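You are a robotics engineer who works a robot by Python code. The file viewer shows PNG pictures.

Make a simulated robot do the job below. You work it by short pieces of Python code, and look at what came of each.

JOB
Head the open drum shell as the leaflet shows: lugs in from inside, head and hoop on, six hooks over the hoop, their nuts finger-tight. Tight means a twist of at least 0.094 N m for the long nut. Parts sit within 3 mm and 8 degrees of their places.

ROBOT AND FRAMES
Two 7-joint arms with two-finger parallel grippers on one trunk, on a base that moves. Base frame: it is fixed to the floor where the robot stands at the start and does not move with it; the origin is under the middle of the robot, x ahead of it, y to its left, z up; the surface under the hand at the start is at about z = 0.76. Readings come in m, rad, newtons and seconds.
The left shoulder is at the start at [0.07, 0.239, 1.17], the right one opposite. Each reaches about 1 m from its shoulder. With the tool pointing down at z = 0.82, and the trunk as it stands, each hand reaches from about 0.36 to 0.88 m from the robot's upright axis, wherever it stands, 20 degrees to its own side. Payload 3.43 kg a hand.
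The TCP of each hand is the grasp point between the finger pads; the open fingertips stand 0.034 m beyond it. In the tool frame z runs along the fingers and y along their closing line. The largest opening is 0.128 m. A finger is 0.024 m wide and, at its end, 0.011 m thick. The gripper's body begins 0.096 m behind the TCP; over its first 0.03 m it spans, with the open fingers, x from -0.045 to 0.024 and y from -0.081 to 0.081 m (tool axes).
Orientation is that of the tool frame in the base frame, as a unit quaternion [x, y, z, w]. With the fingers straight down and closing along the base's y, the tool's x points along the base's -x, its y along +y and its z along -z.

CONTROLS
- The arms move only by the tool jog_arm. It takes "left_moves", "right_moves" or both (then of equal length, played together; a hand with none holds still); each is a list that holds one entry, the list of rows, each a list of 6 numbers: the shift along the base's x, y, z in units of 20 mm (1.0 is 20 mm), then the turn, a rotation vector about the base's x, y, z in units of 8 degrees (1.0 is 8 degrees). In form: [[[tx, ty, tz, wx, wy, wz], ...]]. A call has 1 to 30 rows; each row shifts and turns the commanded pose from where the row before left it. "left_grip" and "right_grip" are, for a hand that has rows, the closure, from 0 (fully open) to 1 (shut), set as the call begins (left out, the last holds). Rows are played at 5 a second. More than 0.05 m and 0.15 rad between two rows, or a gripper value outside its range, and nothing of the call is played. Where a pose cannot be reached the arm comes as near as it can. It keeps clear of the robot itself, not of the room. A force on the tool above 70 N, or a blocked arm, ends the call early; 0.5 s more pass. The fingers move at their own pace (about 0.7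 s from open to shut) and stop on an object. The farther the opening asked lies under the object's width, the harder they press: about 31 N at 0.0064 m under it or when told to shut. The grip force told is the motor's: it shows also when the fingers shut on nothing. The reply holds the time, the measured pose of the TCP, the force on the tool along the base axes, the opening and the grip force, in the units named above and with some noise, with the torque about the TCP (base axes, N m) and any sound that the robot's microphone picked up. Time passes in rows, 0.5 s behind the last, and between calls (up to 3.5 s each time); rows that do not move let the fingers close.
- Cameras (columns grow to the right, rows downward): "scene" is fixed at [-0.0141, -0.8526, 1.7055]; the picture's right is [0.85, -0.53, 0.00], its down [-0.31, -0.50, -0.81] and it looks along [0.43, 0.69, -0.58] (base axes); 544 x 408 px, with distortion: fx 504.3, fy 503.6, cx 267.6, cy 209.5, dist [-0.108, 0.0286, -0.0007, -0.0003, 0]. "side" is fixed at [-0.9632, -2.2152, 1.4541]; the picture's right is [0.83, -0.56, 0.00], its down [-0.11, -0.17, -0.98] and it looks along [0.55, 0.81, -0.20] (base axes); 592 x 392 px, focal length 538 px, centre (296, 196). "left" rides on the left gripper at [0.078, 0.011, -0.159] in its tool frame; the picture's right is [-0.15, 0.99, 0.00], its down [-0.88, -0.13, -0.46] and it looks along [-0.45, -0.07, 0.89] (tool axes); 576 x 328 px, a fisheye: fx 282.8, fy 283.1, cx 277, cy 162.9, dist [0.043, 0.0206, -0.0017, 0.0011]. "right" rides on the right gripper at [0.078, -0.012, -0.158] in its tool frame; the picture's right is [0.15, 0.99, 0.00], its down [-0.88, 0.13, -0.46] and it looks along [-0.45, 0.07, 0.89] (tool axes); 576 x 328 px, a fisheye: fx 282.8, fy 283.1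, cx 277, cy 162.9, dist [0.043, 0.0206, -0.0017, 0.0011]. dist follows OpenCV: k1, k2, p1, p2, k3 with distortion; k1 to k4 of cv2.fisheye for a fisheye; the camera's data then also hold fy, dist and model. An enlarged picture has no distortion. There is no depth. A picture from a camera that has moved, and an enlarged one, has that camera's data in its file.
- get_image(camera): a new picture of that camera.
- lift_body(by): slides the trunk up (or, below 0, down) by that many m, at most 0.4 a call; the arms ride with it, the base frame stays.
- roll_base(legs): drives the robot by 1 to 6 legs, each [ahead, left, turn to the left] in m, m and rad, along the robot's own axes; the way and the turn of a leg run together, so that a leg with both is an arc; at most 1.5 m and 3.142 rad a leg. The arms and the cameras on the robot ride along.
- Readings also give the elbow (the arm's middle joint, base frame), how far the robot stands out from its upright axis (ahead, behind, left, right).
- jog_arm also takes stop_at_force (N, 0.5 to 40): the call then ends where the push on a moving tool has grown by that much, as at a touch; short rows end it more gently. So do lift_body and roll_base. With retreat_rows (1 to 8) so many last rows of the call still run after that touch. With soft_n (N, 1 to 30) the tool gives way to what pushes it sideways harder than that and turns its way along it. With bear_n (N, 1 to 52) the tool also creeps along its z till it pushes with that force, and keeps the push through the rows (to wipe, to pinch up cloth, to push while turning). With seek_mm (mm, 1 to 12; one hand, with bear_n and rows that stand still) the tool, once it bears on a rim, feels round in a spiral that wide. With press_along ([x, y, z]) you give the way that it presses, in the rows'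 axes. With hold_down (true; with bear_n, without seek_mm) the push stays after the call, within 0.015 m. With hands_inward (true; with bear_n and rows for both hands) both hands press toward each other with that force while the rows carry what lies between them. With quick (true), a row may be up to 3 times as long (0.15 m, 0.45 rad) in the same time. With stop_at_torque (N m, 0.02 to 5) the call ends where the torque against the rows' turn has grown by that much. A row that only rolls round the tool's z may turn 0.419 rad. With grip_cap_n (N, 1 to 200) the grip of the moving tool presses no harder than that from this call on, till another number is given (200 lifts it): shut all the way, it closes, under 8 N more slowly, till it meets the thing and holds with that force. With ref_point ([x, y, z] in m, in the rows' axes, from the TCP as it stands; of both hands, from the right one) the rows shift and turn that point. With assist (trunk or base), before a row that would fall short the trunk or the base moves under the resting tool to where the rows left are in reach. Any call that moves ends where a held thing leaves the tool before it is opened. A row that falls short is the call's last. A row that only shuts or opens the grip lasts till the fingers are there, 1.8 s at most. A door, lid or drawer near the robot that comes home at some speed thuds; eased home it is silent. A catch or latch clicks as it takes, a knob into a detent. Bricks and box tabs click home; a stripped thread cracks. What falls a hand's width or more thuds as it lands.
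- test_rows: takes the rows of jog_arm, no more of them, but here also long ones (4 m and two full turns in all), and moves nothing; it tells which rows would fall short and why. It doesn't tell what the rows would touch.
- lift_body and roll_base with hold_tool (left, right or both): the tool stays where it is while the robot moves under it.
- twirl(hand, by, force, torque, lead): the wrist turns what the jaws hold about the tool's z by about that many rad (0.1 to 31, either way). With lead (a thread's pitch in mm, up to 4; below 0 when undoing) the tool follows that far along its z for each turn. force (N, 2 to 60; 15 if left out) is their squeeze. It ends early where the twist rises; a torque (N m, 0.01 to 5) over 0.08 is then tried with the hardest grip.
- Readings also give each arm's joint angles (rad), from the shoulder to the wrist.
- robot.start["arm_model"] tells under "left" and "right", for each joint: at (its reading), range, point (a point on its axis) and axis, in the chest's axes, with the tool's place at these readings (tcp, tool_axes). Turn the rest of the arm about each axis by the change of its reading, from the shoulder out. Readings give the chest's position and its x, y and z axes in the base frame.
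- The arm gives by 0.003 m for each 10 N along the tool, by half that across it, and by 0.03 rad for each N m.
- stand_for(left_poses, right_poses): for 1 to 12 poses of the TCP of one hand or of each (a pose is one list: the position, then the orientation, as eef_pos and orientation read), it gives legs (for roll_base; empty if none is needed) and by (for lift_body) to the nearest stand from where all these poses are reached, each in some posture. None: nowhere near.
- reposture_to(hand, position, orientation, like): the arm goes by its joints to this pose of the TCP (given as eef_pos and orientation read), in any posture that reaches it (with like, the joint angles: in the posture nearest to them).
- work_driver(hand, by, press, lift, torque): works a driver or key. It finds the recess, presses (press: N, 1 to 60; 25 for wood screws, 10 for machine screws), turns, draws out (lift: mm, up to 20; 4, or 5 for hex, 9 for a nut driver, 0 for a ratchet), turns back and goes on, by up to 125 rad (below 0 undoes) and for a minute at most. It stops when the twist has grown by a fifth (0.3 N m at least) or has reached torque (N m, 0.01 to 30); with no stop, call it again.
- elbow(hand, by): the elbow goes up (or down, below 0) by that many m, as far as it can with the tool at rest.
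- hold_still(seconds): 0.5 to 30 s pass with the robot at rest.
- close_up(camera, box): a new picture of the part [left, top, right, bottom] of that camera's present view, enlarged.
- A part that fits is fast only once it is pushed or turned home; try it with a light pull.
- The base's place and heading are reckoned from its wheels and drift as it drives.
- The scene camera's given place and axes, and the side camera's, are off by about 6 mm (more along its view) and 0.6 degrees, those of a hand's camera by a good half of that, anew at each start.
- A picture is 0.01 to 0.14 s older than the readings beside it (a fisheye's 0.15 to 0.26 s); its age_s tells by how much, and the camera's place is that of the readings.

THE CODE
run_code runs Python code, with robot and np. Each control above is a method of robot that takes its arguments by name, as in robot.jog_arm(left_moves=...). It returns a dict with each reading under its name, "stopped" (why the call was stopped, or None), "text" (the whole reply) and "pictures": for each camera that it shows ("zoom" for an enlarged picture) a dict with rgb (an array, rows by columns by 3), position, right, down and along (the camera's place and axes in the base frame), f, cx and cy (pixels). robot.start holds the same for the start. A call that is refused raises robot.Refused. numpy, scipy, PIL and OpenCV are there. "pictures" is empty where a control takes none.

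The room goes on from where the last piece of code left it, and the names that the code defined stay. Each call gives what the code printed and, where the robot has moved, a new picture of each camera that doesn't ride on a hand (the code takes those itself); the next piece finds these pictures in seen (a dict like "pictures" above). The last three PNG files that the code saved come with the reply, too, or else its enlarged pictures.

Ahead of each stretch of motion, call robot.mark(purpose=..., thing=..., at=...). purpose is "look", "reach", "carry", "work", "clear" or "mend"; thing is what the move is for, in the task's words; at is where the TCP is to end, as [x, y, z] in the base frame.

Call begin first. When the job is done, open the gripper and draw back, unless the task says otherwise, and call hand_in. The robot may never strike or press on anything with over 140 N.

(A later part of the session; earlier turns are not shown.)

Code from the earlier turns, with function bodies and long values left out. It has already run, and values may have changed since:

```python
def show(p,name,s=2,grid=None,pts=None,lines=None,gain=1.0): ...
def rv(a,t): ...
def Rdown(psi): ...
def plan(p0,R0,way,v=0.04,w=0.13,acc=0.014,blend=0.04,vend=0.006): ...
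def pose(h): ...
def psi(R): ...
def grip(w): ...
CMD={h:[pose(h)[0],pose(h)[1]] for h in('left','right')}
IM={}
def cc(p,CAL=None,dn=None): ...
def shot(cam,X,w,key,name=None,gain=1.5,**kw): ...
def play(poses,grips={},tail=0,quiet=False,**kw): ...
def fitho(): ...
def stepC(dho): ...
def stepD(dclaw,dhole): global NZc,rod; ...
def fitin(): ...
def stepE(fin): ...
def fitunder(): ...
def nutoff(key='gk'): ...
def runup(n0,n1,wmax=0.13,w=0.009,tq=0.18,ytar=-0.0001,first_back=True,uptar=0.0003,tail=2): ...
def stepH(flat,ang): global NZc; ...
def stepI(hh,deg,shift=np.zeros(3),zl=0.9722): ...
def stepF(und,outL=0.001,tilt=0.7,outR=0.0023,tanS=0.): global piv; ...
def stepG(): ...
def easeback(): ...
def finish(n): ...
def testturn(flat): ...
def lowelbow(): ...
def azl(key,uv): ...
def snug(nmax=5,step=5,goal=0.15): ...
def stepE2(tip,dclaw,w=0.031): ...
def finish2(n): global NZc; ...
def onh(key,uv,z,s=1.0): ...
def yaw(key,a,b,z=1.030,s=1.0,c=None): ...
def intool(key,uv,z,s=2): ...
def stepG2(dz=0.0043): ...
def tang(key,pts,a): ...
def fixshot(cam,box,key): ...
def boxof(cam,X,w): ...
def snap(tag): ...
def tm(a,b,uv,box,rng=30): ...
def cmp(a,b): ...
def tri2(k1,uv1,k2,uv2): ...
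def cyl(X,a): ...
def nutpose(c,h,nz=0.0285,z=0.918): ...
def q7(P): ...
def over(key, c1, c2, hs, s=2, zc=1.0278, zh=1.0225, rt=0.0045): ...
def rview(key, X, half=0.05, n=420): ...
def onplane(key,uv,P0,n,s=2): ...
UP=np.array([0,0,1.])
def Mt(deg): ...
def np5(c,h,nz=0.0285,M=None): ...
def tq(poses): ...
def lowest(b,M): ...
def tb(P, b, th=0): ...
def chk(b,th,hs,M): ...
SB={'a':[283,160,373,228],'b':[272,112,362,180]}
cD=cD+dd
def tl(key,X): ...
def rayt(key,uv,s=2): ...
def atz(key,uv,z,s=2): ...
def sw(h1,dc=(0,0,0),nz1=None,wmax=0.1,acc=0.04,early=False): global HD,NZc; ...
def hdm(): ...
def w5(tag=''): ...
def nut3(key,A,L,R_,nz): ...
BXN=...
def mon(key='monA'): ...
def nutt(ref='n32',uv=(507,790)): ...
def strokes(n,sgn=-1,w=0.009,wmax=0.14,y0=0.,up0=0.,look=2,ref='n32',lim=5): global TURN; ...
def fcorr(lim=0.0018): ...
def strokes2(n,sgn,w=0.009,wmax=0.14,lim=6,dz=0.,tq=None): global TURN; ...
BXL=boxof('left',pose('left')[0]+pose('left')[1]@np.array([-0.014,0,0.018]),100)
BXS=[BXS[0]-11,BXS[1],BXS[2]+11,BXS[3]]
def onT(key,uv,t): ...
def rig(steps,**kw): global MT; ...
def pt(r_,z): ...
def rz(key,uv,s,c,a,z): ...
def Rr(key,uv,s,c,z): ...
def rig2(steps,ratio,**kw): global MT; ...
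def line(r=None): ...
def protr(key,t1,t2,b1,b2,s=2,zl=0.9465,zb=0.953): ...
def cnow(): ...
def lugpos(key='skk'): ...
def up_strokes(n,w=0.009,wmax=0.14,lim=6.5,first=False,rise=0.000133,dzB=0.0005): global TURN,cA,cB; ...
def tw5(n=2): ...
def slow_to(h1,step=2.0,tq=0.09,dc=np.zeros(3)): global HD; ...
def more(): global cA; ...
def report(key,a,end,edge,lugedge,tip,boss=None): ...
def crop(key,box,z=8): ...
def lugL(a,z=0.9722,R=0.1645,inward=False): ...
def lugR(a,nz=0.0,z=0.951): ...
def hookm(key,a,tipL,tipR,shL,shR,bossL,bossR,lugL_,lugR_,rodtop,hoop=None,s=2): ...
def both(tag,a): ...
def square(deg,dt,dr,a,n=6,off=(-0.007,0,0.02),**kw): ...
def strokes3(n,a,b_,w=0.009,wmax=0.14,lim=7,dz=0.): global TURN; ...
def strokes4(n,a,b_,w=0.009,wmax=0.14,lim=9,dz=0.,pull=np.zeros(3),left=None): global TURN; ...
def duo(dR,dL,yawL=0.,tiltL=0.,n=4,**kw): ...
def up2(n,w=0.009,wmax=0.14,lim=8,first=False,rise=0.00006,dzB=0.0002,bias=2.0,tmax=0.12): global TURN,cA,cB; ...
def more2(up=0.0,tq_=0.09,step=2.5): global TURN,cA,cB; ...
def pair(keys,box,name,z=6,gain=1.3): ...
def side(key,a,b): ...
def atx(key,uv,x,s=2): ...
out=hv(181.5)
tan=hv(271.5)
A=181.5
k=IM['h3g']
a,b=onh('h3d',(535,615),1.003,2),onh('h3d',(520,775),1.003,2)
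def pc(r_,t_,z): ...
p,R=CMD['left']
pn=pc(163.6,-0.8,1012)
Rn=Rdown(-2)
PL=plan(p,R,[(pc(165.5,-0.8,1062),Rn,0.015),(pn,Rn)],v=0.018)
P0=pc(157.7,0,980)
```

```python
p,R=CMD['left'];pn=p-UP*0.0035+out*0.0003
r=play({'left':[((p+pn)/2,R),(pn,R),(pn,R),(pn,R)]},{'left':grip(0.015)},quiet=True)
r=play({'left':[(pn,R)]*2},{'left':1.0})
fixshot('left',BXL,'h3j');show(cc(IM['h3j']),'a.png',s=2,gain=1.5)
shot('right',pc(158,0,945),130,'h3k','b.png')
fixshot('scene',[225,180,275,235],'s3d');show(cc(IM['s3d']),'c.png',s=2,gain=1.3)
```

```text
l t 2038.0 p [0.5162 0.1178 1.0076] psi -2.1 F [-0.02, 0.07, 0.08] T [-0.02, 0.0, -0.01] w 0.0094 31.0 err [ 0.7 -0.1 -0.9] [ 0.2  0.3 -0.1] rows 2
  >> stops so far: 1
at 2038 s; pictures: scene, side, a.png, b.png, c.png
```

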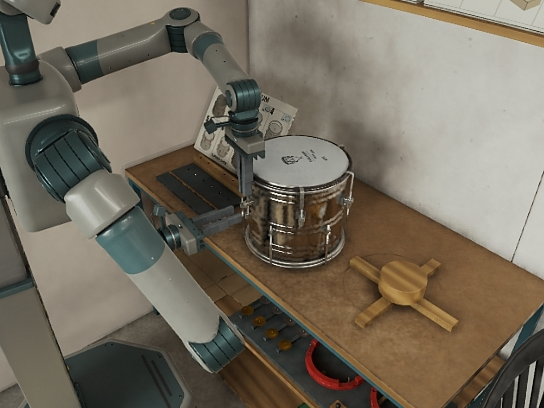

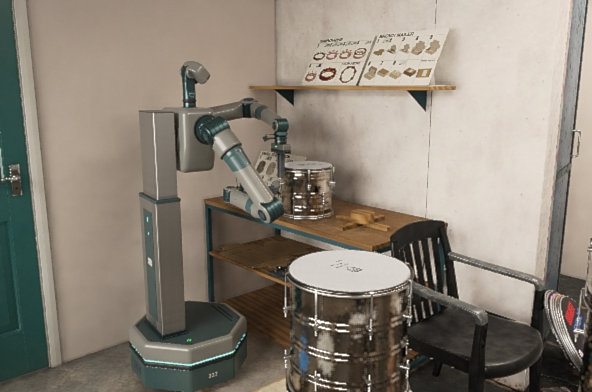

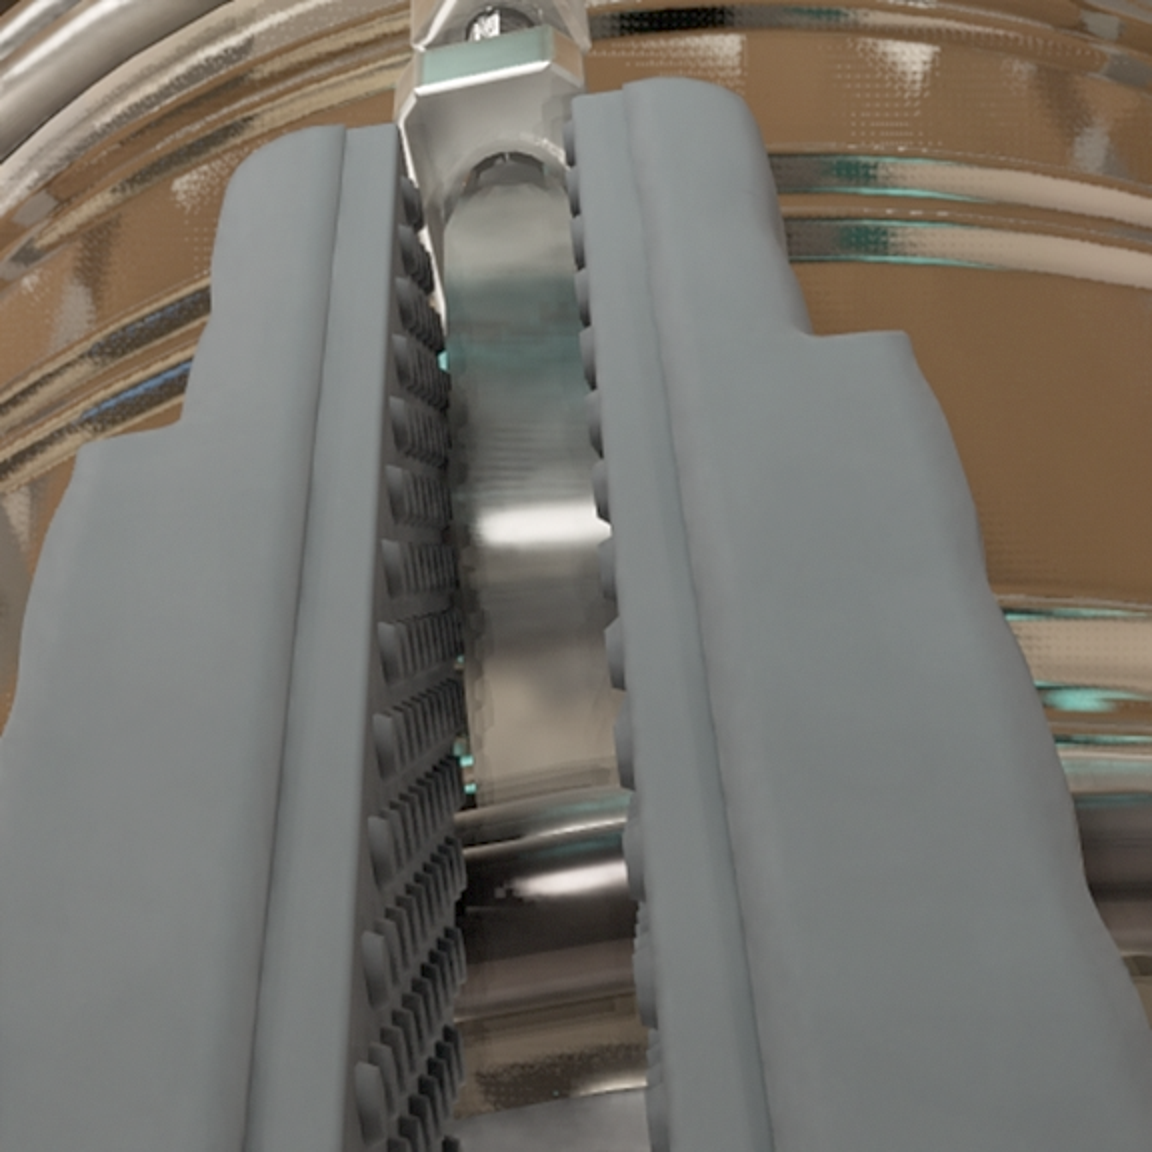

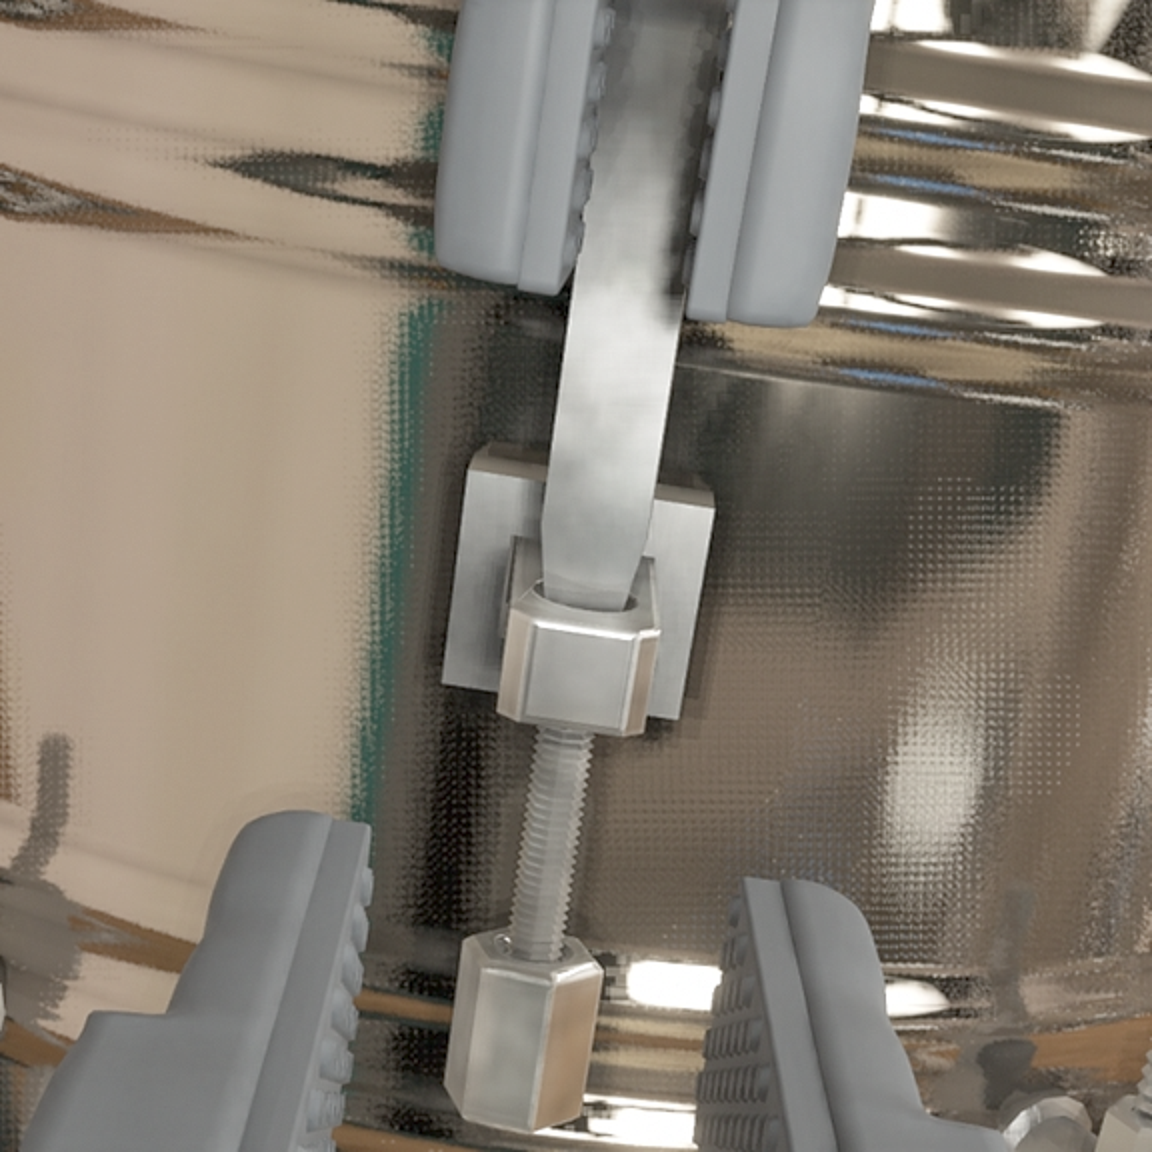

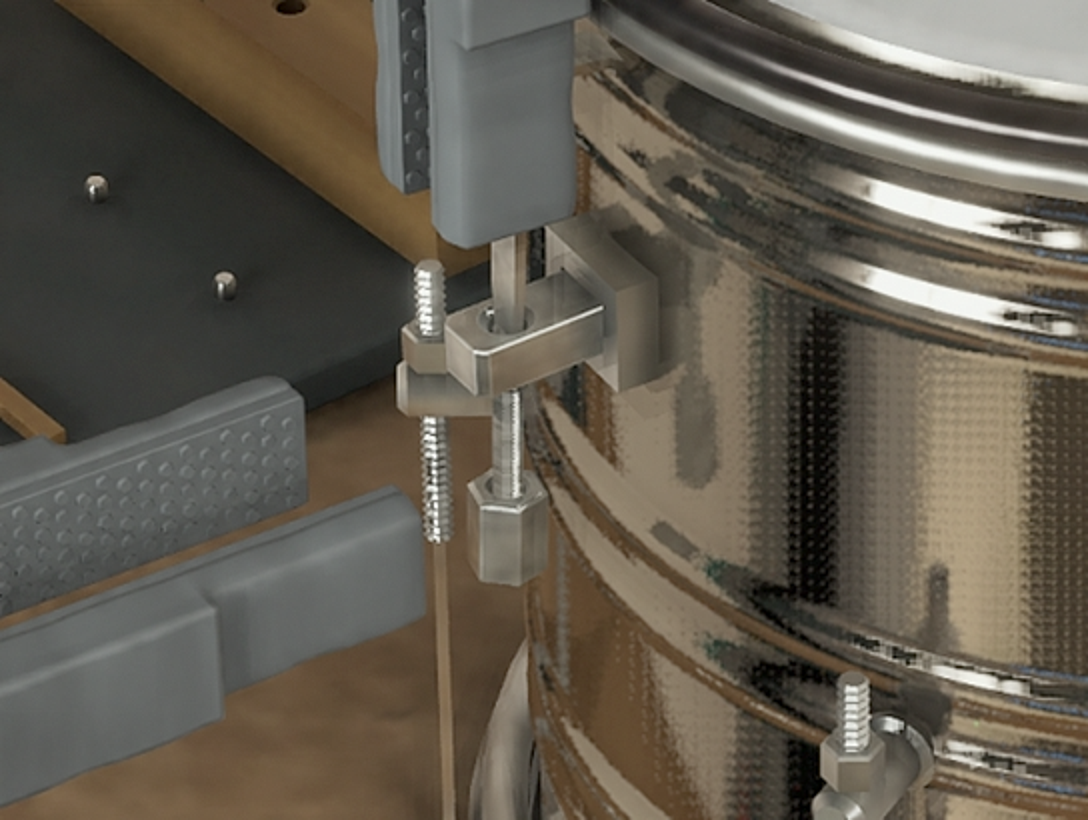

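```python
p0L,R0L=CMD['left'];PV=p0L+R0L@np.array([-0.004,0,0.0675]);ax0=Mt(-1.8)@UP
def hk(th,lift,dr=0.,dt=0.,yw=0.):
    """left pose for tool tilt th (deg), hook lifted by lift (mm), its point at the lug shifted by dr, dt (mm)"""
    M=Mt(th)@rv(ax0,np.radians(yw))
    return (PV+out*dr*1e-3+tan*dt*1e-3+M@(p0L-PV+ax0*lift*1e-3),M@R0L)
seq=[(0.6,1.0),(2,2.0),(4,2.7),(6.3,3.1),(8.6,3.5),(10.7,4.0),(12.0,5.5),(12.3,8.5),(12.1,12),(11.7,15.5),(11.3,18.5),(11,20.8),(10.9,22)]
PL=[hk(a,b,dr=0.3*min(1,a/6)) for a,b in seq]
robot.mark(purpose='mend',thing='hook 3, lifted beside the hoop',at=list(map(float,PL[-1][0])))
r=play({'left':PL},tail=1,stop_at_force=5)
fixshot('left',BXL,'h3j');show(cc(IM['h3j']),'a.png',s=2,gain=1.5)
shot('right',pc(158,0,935),80,'h3k','b.png')
fixshot('scene',[225,165,285,230],'s3d');show(cc(IM['s3d']),'c.png',s=2,gain=1.3)
```

```text
l t 2041.1 p [0.4996 0.1184 1.0278] psi -2.1 F [-1.5, 0.6, -0.4] T [-0.01, -0.02, 0.02] w 0.0094 30.5 err [ 0.6  0.9 -0.5] [ 0.1  0.4 -0.1] rows 14
  >> stops so far: 1
at 2041 s; pictures: scene, side, a.png, b.png, c.png
```

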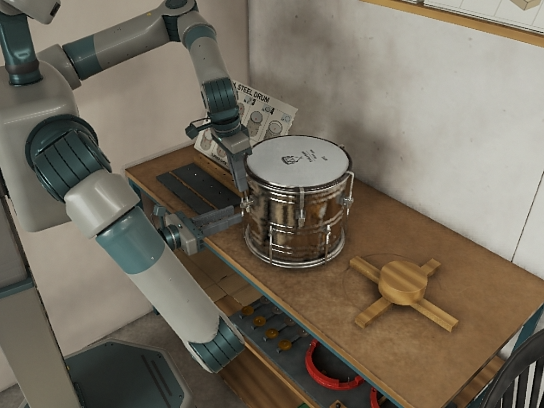

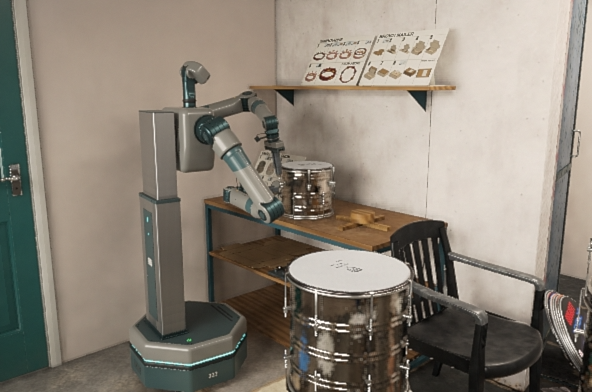

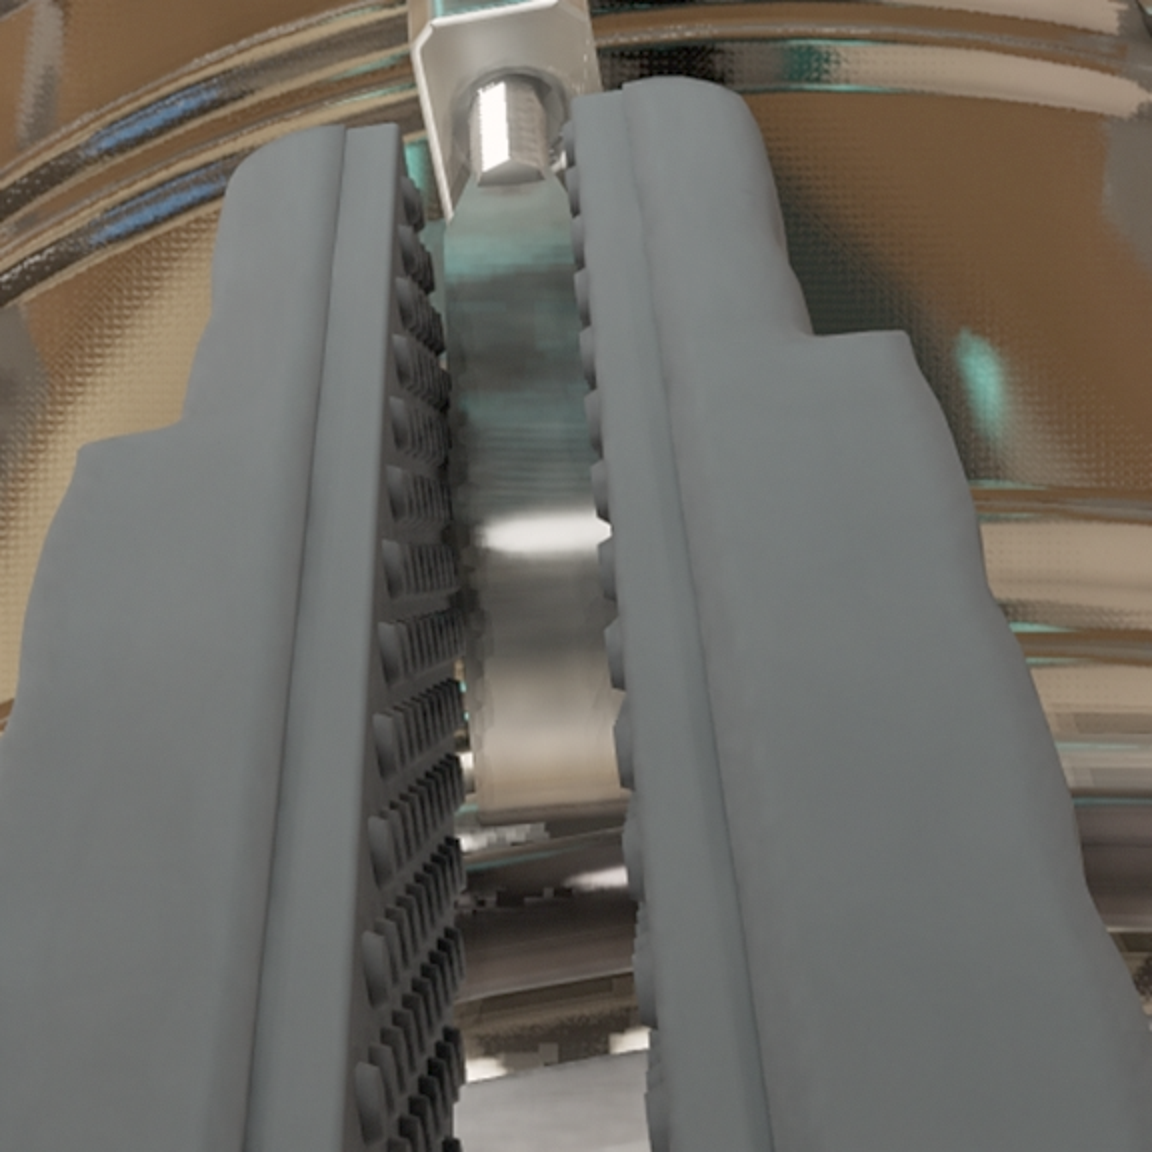

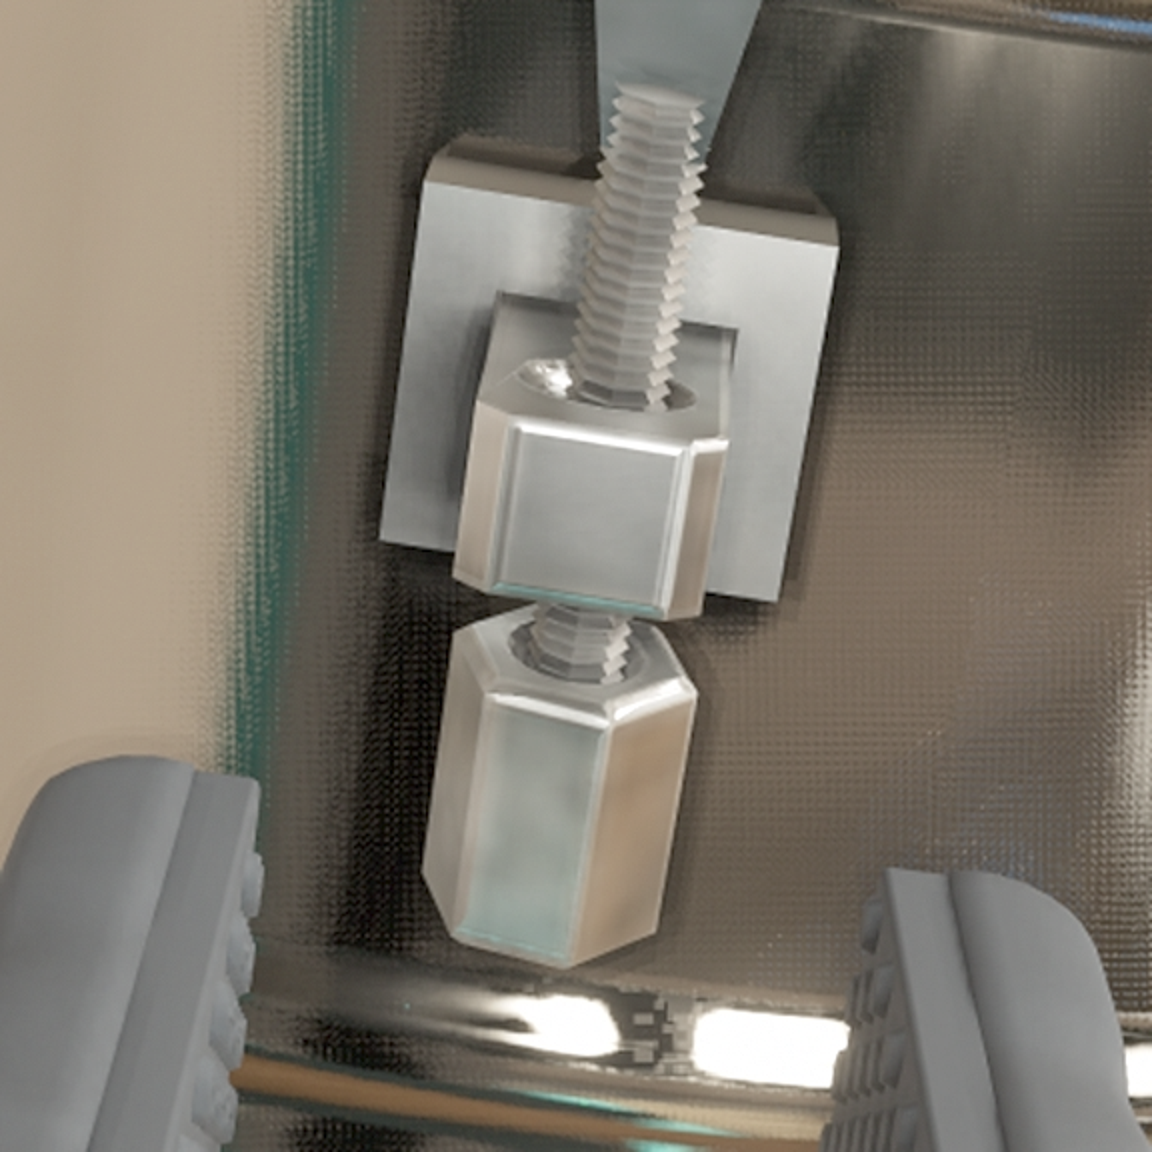

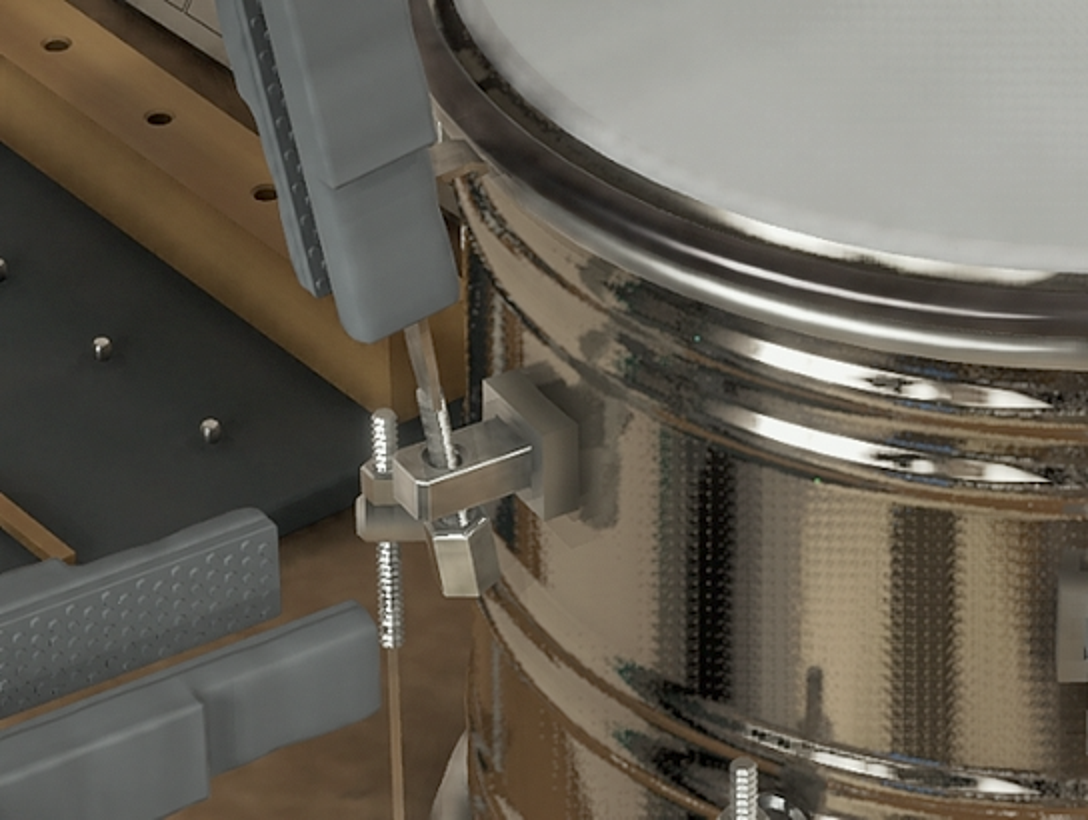

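```python
for n_,a,b in[('bot front',(565,968),(446,597)),('bot CCW',(657,933),(480,597)),('top front',(609,722),(436,541)),('top CCW',(696,692),(468,539)),('lug tip CCW top',(685,448),(421,486)),('boss CCW top',(839,247),(541,426)),('boss CCW bot',(777,602),(548,521))]:
    X,e=tri2('h3k',a,'s3d',b);print(n_,cyl(X,A),'%.1f'%(e*1e3))
k=IM['h3k'];print('tcpR',cyl(k['tcp'],A),'cmd',cyl(CMD['right'][0],A))
for nme,uv,z in[('endL',(480,824),0.0115),('endR',(622,812),0.0115)]:
    X=atz('h3j',uv,z);k=IM['h3j'];print(nme,(X*1e3).round(1),cyl(k['tcp']+k['R']@X,A))
print('tcpL',cyl(k['tcp'],A),'cmd',cyl(CMD['left'][0],A))
print('hoop',cyl(onh('h3j',(700,760),1.0135,2),A),cyl(onh('h3j',(590,832),1.022,2),A))
shot('right',pc(158,0,1020),70,'h3l','a.png')
fixshot('scene',[240,168,260,183],'s3e');show(cc(IM['s3e']),'b.png',s=2,gain=1.4)
```

```text
bot front r 160.3 t 1.9 z 913.0 1.2
bot CCW r 155.1 t 7.4 z 914.1 1.3
top front r 162.5 t 2.3 z 929.1 0.5
top CCW r 157.5 t 7.3 z 930.3 1.0
lug tip CCW top r 166.8 t 4.2 z 946.4 0.2
boss CCW top r 141.6 t 12.1 z 954.8 2.8
boss CCW bot r 140.8 t 12.6 z 931.6 0.9
tcpR r 225.6 t 0.0 z 921.0 cmd r 224.0 t 0.0 z 921.0
endL [-26.3  -6.1  11.5] r 151.2 t 7.0 z 1020.7
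endR [-26.7   2.7  11.5] r 150.3 t -1.7 z 1020.9
tcpL r 178.8 t -0.6 z 1027.3 cmd r 180.4 t -0.8 z 1028.3
hoop r 146.9 t -6.8 z 1013.5 r 150.1 t 0.4 z 1022.0
at 2041 s; pictures: a.png, b.png
```

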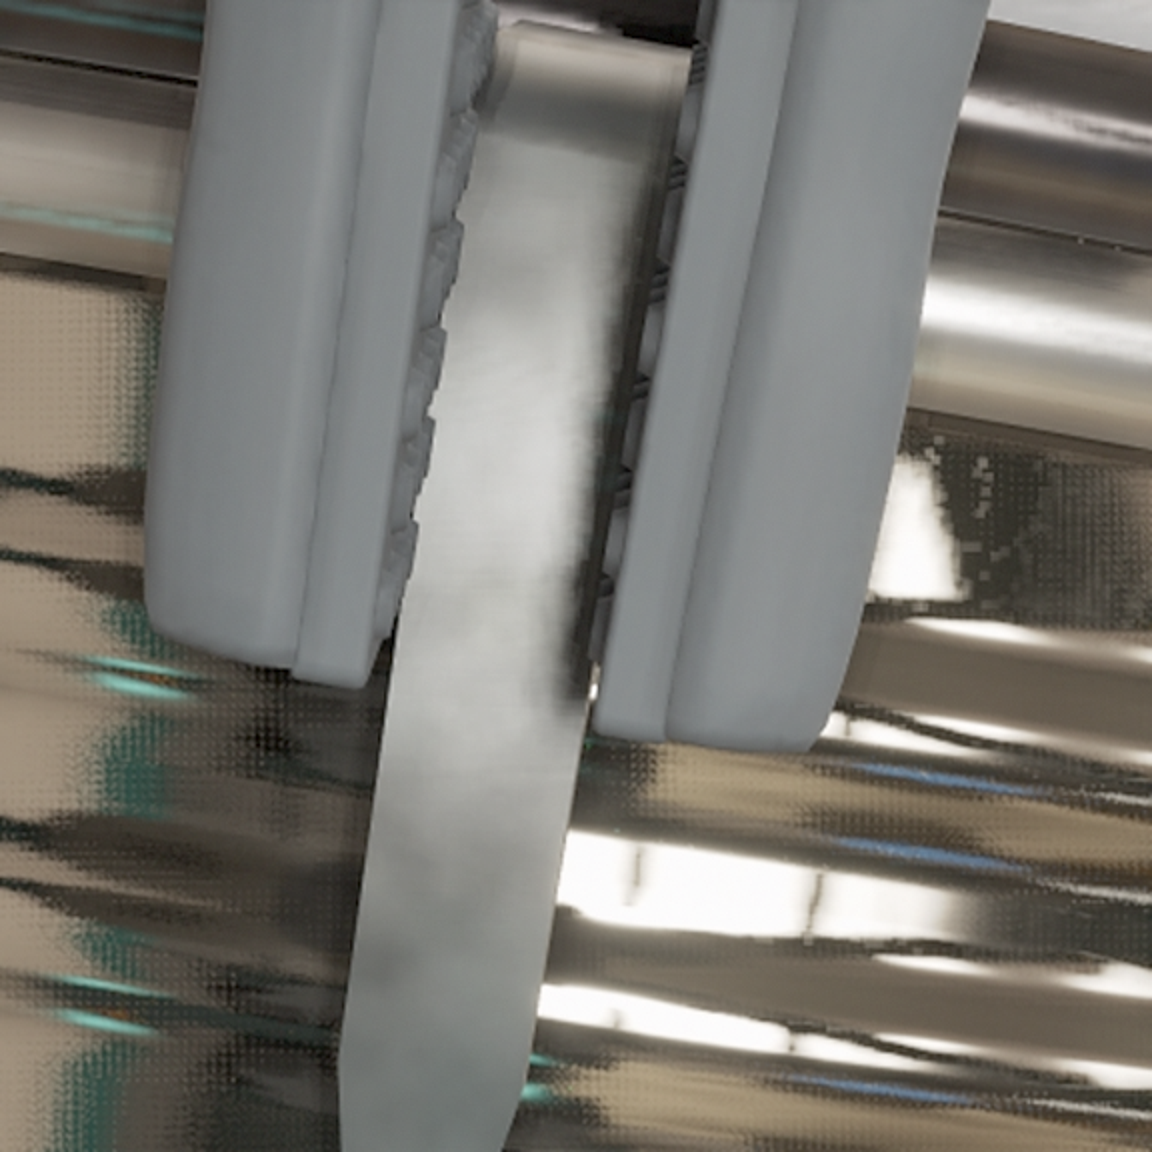

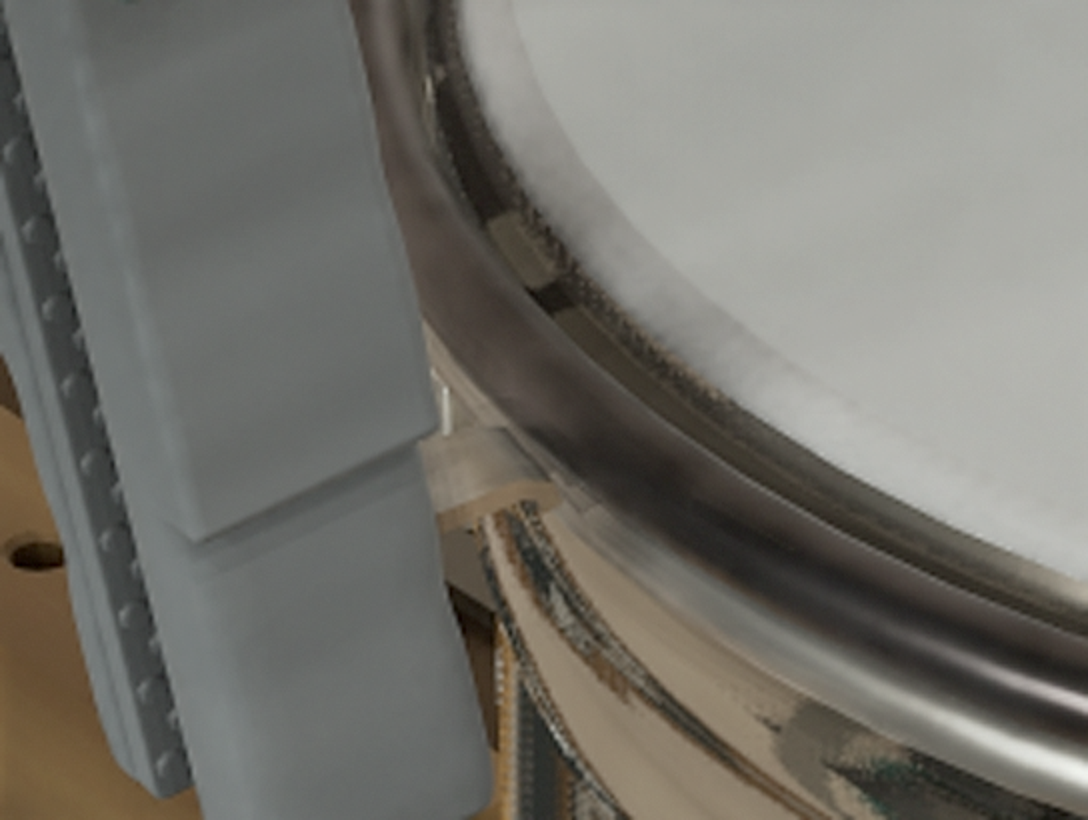

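```python
MT=Mt(8.3);NZc=0.0285;HD=16
c=pc(155.7,-0.2,920.5);g=np5(c,HD,NZc,MT);pr_,Rr_=CMD['right']
PR=plan(pr_,Rr_,[(g[0]-g[1][:,2]*0.02,g[1],0.01),g],v=0.012,w=0.07)
n=len(PR);PL=[hk(10.9-0.5*f,22+3*f,dr=0.3+1.6*f,dt=-0.4*f) for f in np.minimum(1,np.arange(1,n+1)/3)]
chk=[np5(c,h,NZc,MT) for h in(5,-10,-20,-28.5,-10,10,31.5)]
t=tq({'left':PL,'right':PR+chk});print(t)
if t.startswith('every'):
    robot.mark(purpose='mend',thing='nut of hook 3, to slacken it',at=list(map(float,g[0])))
    r=play({'left':PL,'right':PR},{'right':grip(0.022)},tail=2,quiet=True);w5('in')
    fixshot('right',BXN,'n3a');show(cc(IM['n3a']),'a.png',s=2,gain=1.5)
    fixshot('left',BXL,'h3j');show(cc(IM['h3j']),'b.png',s=2,gain=1.5)
    fixshot('scene',[225,165,285,230],'s3d');show(cc(IM['s3d']),'c.png',s=2,gain=1.3)
```

```text
every row is in reach
in t 2043 hd 15.9 Fr o -0.2 t -0.1 z -0.4 Tz -0.03 roll -0.01 pit -0.01| Fl o -1.4 t -0.2 z -0.3 Tl 0.02| w 0.0221 wl 0.0094 err [-0.6  0.   0.4] [ 0.   0.1 -0.1] J567 [-1.281, -1.347, -1.419]
at 2043 s; pictures: scene, side, a.png, b.png, c.png
```

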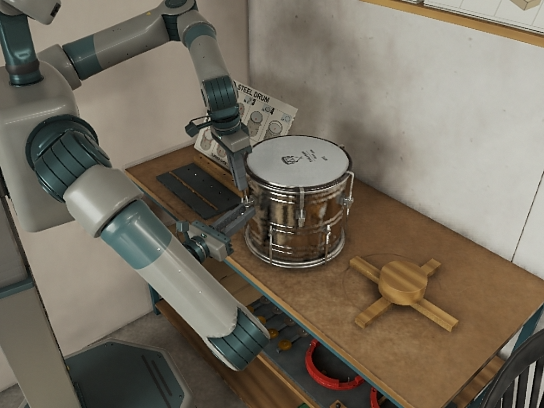

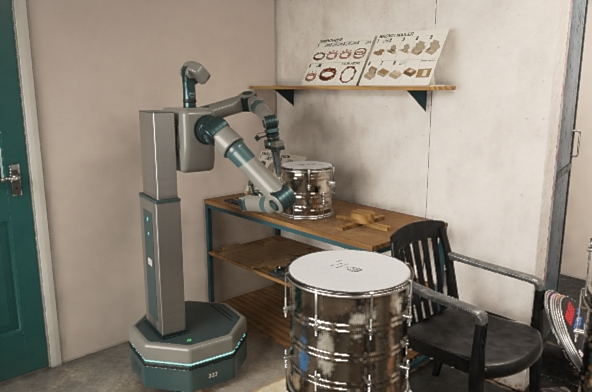

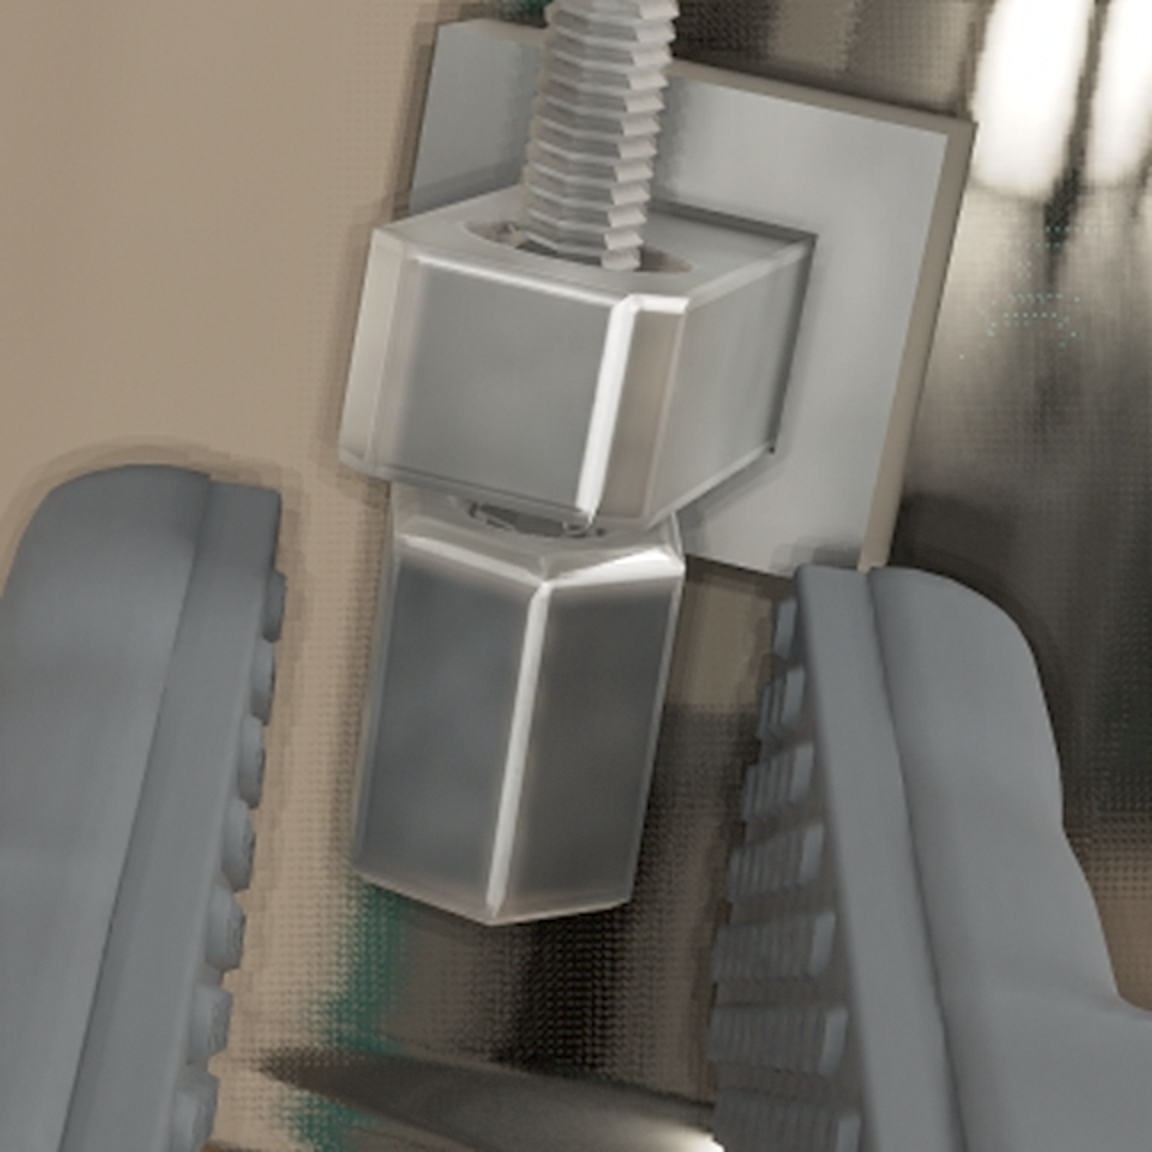

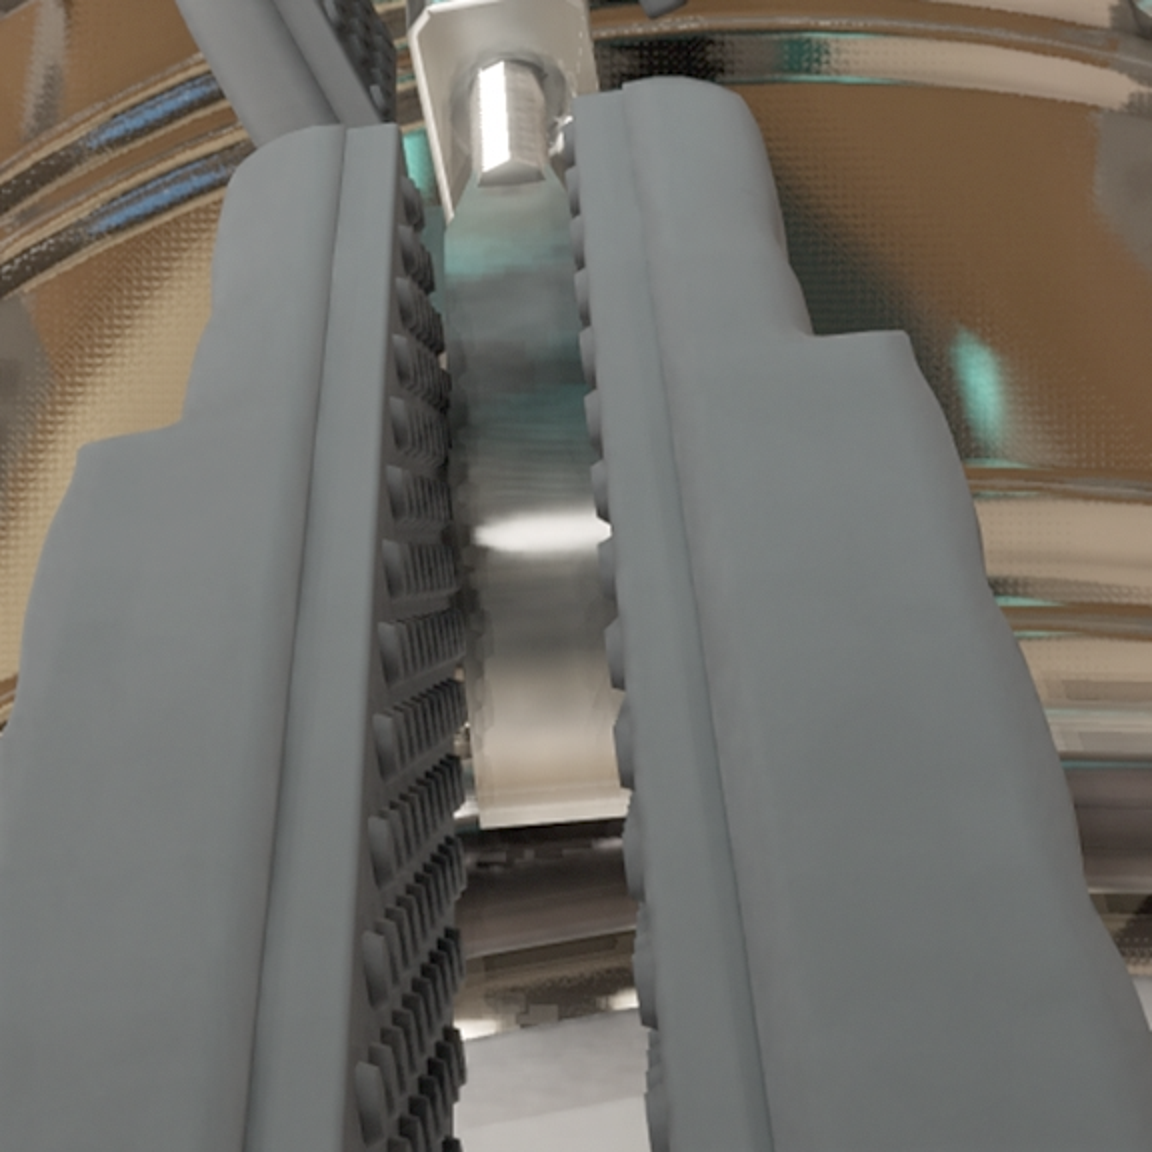

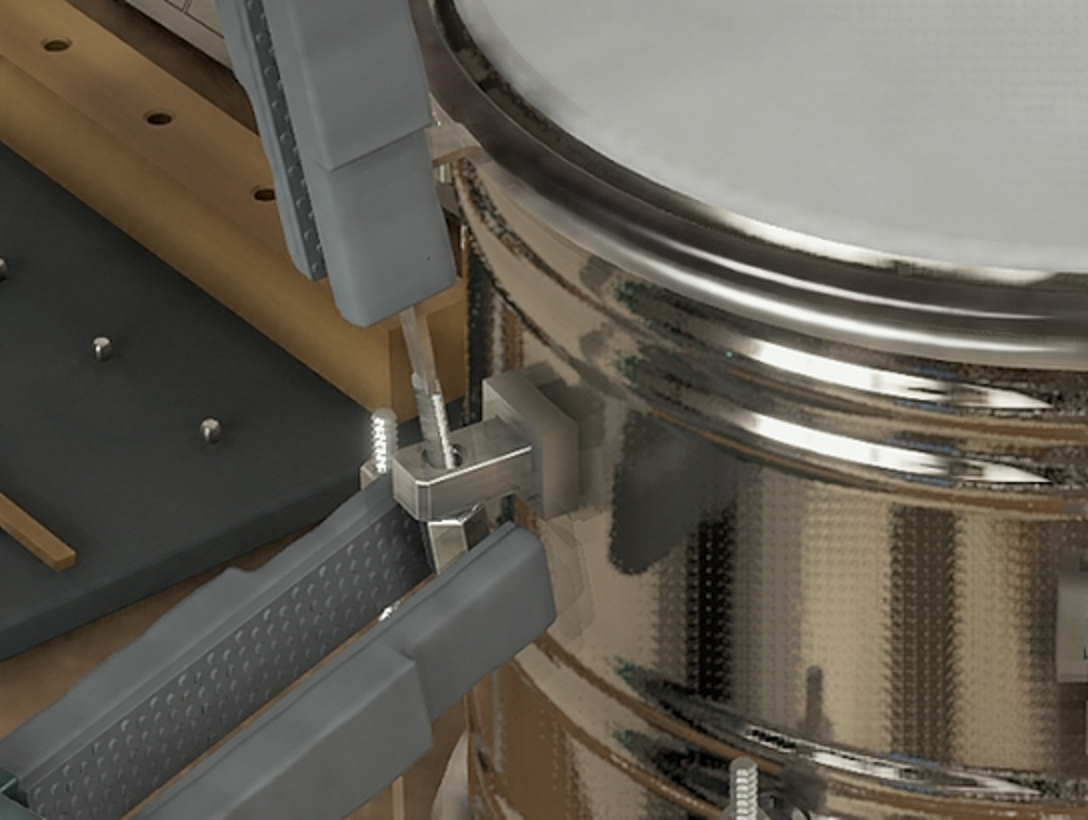

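```python
nut3('n3a',(494,922),(353,868),(631,901),NZc)
for n_,a,b in[('top front',(543,583),(430,523)),('top CCW',(683,565),(463,522))]:
    X,e=tri2('n3a',a,'s3d',b);k=IM['n3a'];print(n_,cyl(X,A),'%.1f'%(e*1e3),(k['R'].T@(X-k['tcp'])*1e3).round(1))
print('L',cyl(pose('left')[0],A),cyl(CMD['left'][0],A))
# reference pictures for watching the other hooks
fixshot('scene',SB['a'],'mA0');fixshot('scene',SB['b'],'mB0');show(cc(IM['mA0']),'a.png',s=2,gain=1.3);show(cc(IM['mB0']),'b.png',s=2,gain=1.3)
```

```text
n3a x -2.6 y -0.1 AF 12.88 front y 0.2
top front r 162.9 t 0.7 z 933.2 0.1 [12.6  0.2 24.6]
top CCW r 157.8 t 5.9 z 934.4 0.3 [13.   6.5 28.4]
L r 180.9 t -1.5 z 1030.4 r 181.7 t -1.2 z 1031.4
at 2043 s; pictures: a.png, b.png
```

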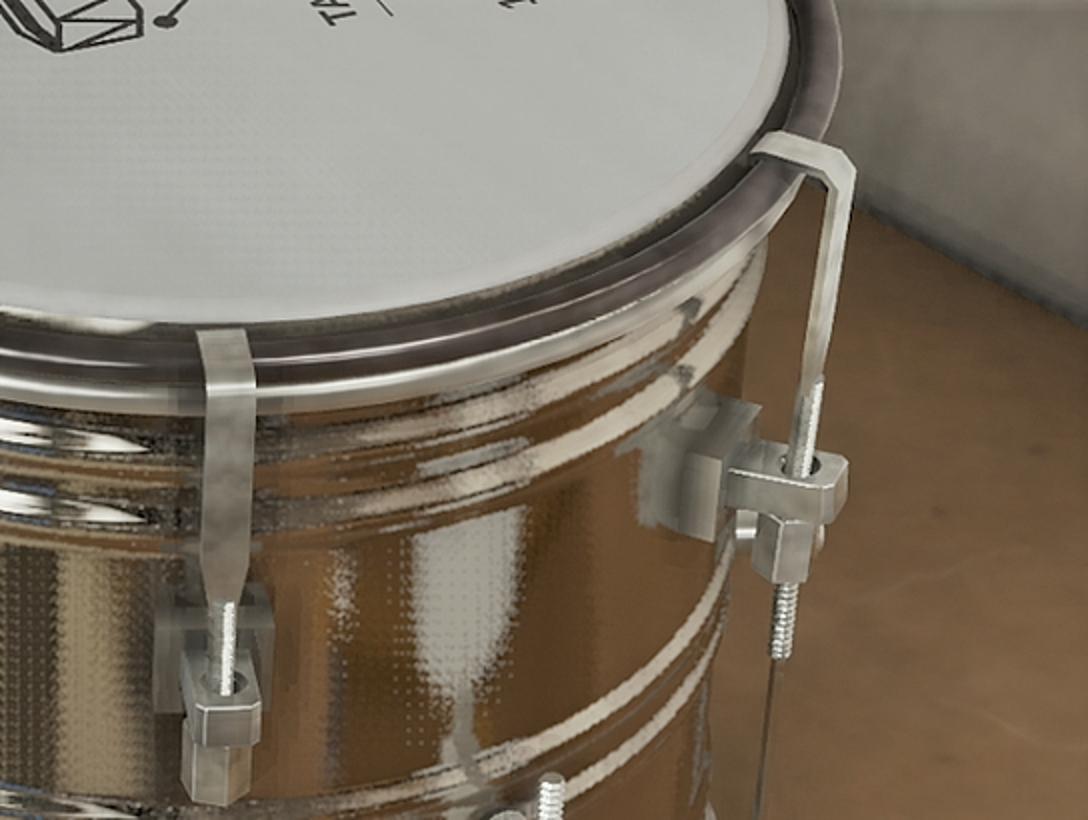

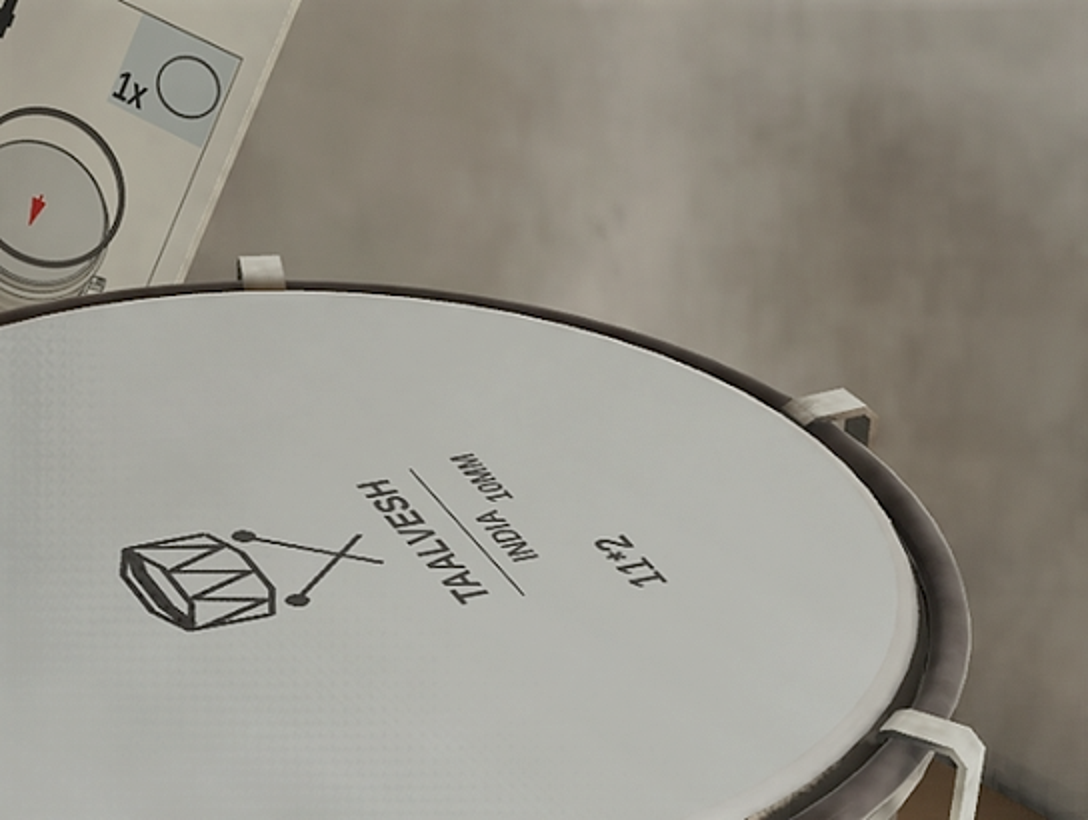

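```python
X,e=tri2('n3a',(800,568),'s3d',(513,522));k=IM['n3a'];print('tip',(k['R'].T@(X-k['tcp'])*1e3).round(1),e*1e3)
def yaw2(key,eL,eR,sL,sR,az):
    E=(onh(key,eL,1.0278,2)+onh(key,eR,1.0278,2))/2;S=(onh(key,sL,1.030,2)+onh(key,sR,1.030,2))/2
    print(key,'yaw %.1f'%((np.degrees(np.arctan2(*(S-E)[[1,0]]))-az+180)%360-180),cyl(E,az),cyl(S,az))
yaw2('mA0',(197,331),(246,329),(206,385),(256,383),241.3)
yaw2('q4',(208,331),(258,331),(211,385),(261,385),241)
yaw2('mon10a',(221,324),(265,324),(220,380),(266,380),240.8)
fixshot('scene',[290,195,314,235],'s4z');show(cc(IM['s4z']),'a.png',s=2,gain=1.3);print(SB)
```

```text
tip [10.5 12.8 36.6] 0.24260468780723654
mA0 yaw -1.8 r 143.2 t -2.0 z 1027.8 r 166.8 t -2.7 z 1030.0
q4 yaw -4.8 r 143.7 t 1.1 z 1027.8 r 167.2 t -0.9 z 1030.0
mon10a yaw -6.1 r 141.2 t 3.9 z 1027.8 r 165.5 t 1.3 z 1030.0
{'a': [283, 160, 373, 228], 'b': [272, 112, 362, 180]}
at 2043 s; pictures: a.png
```

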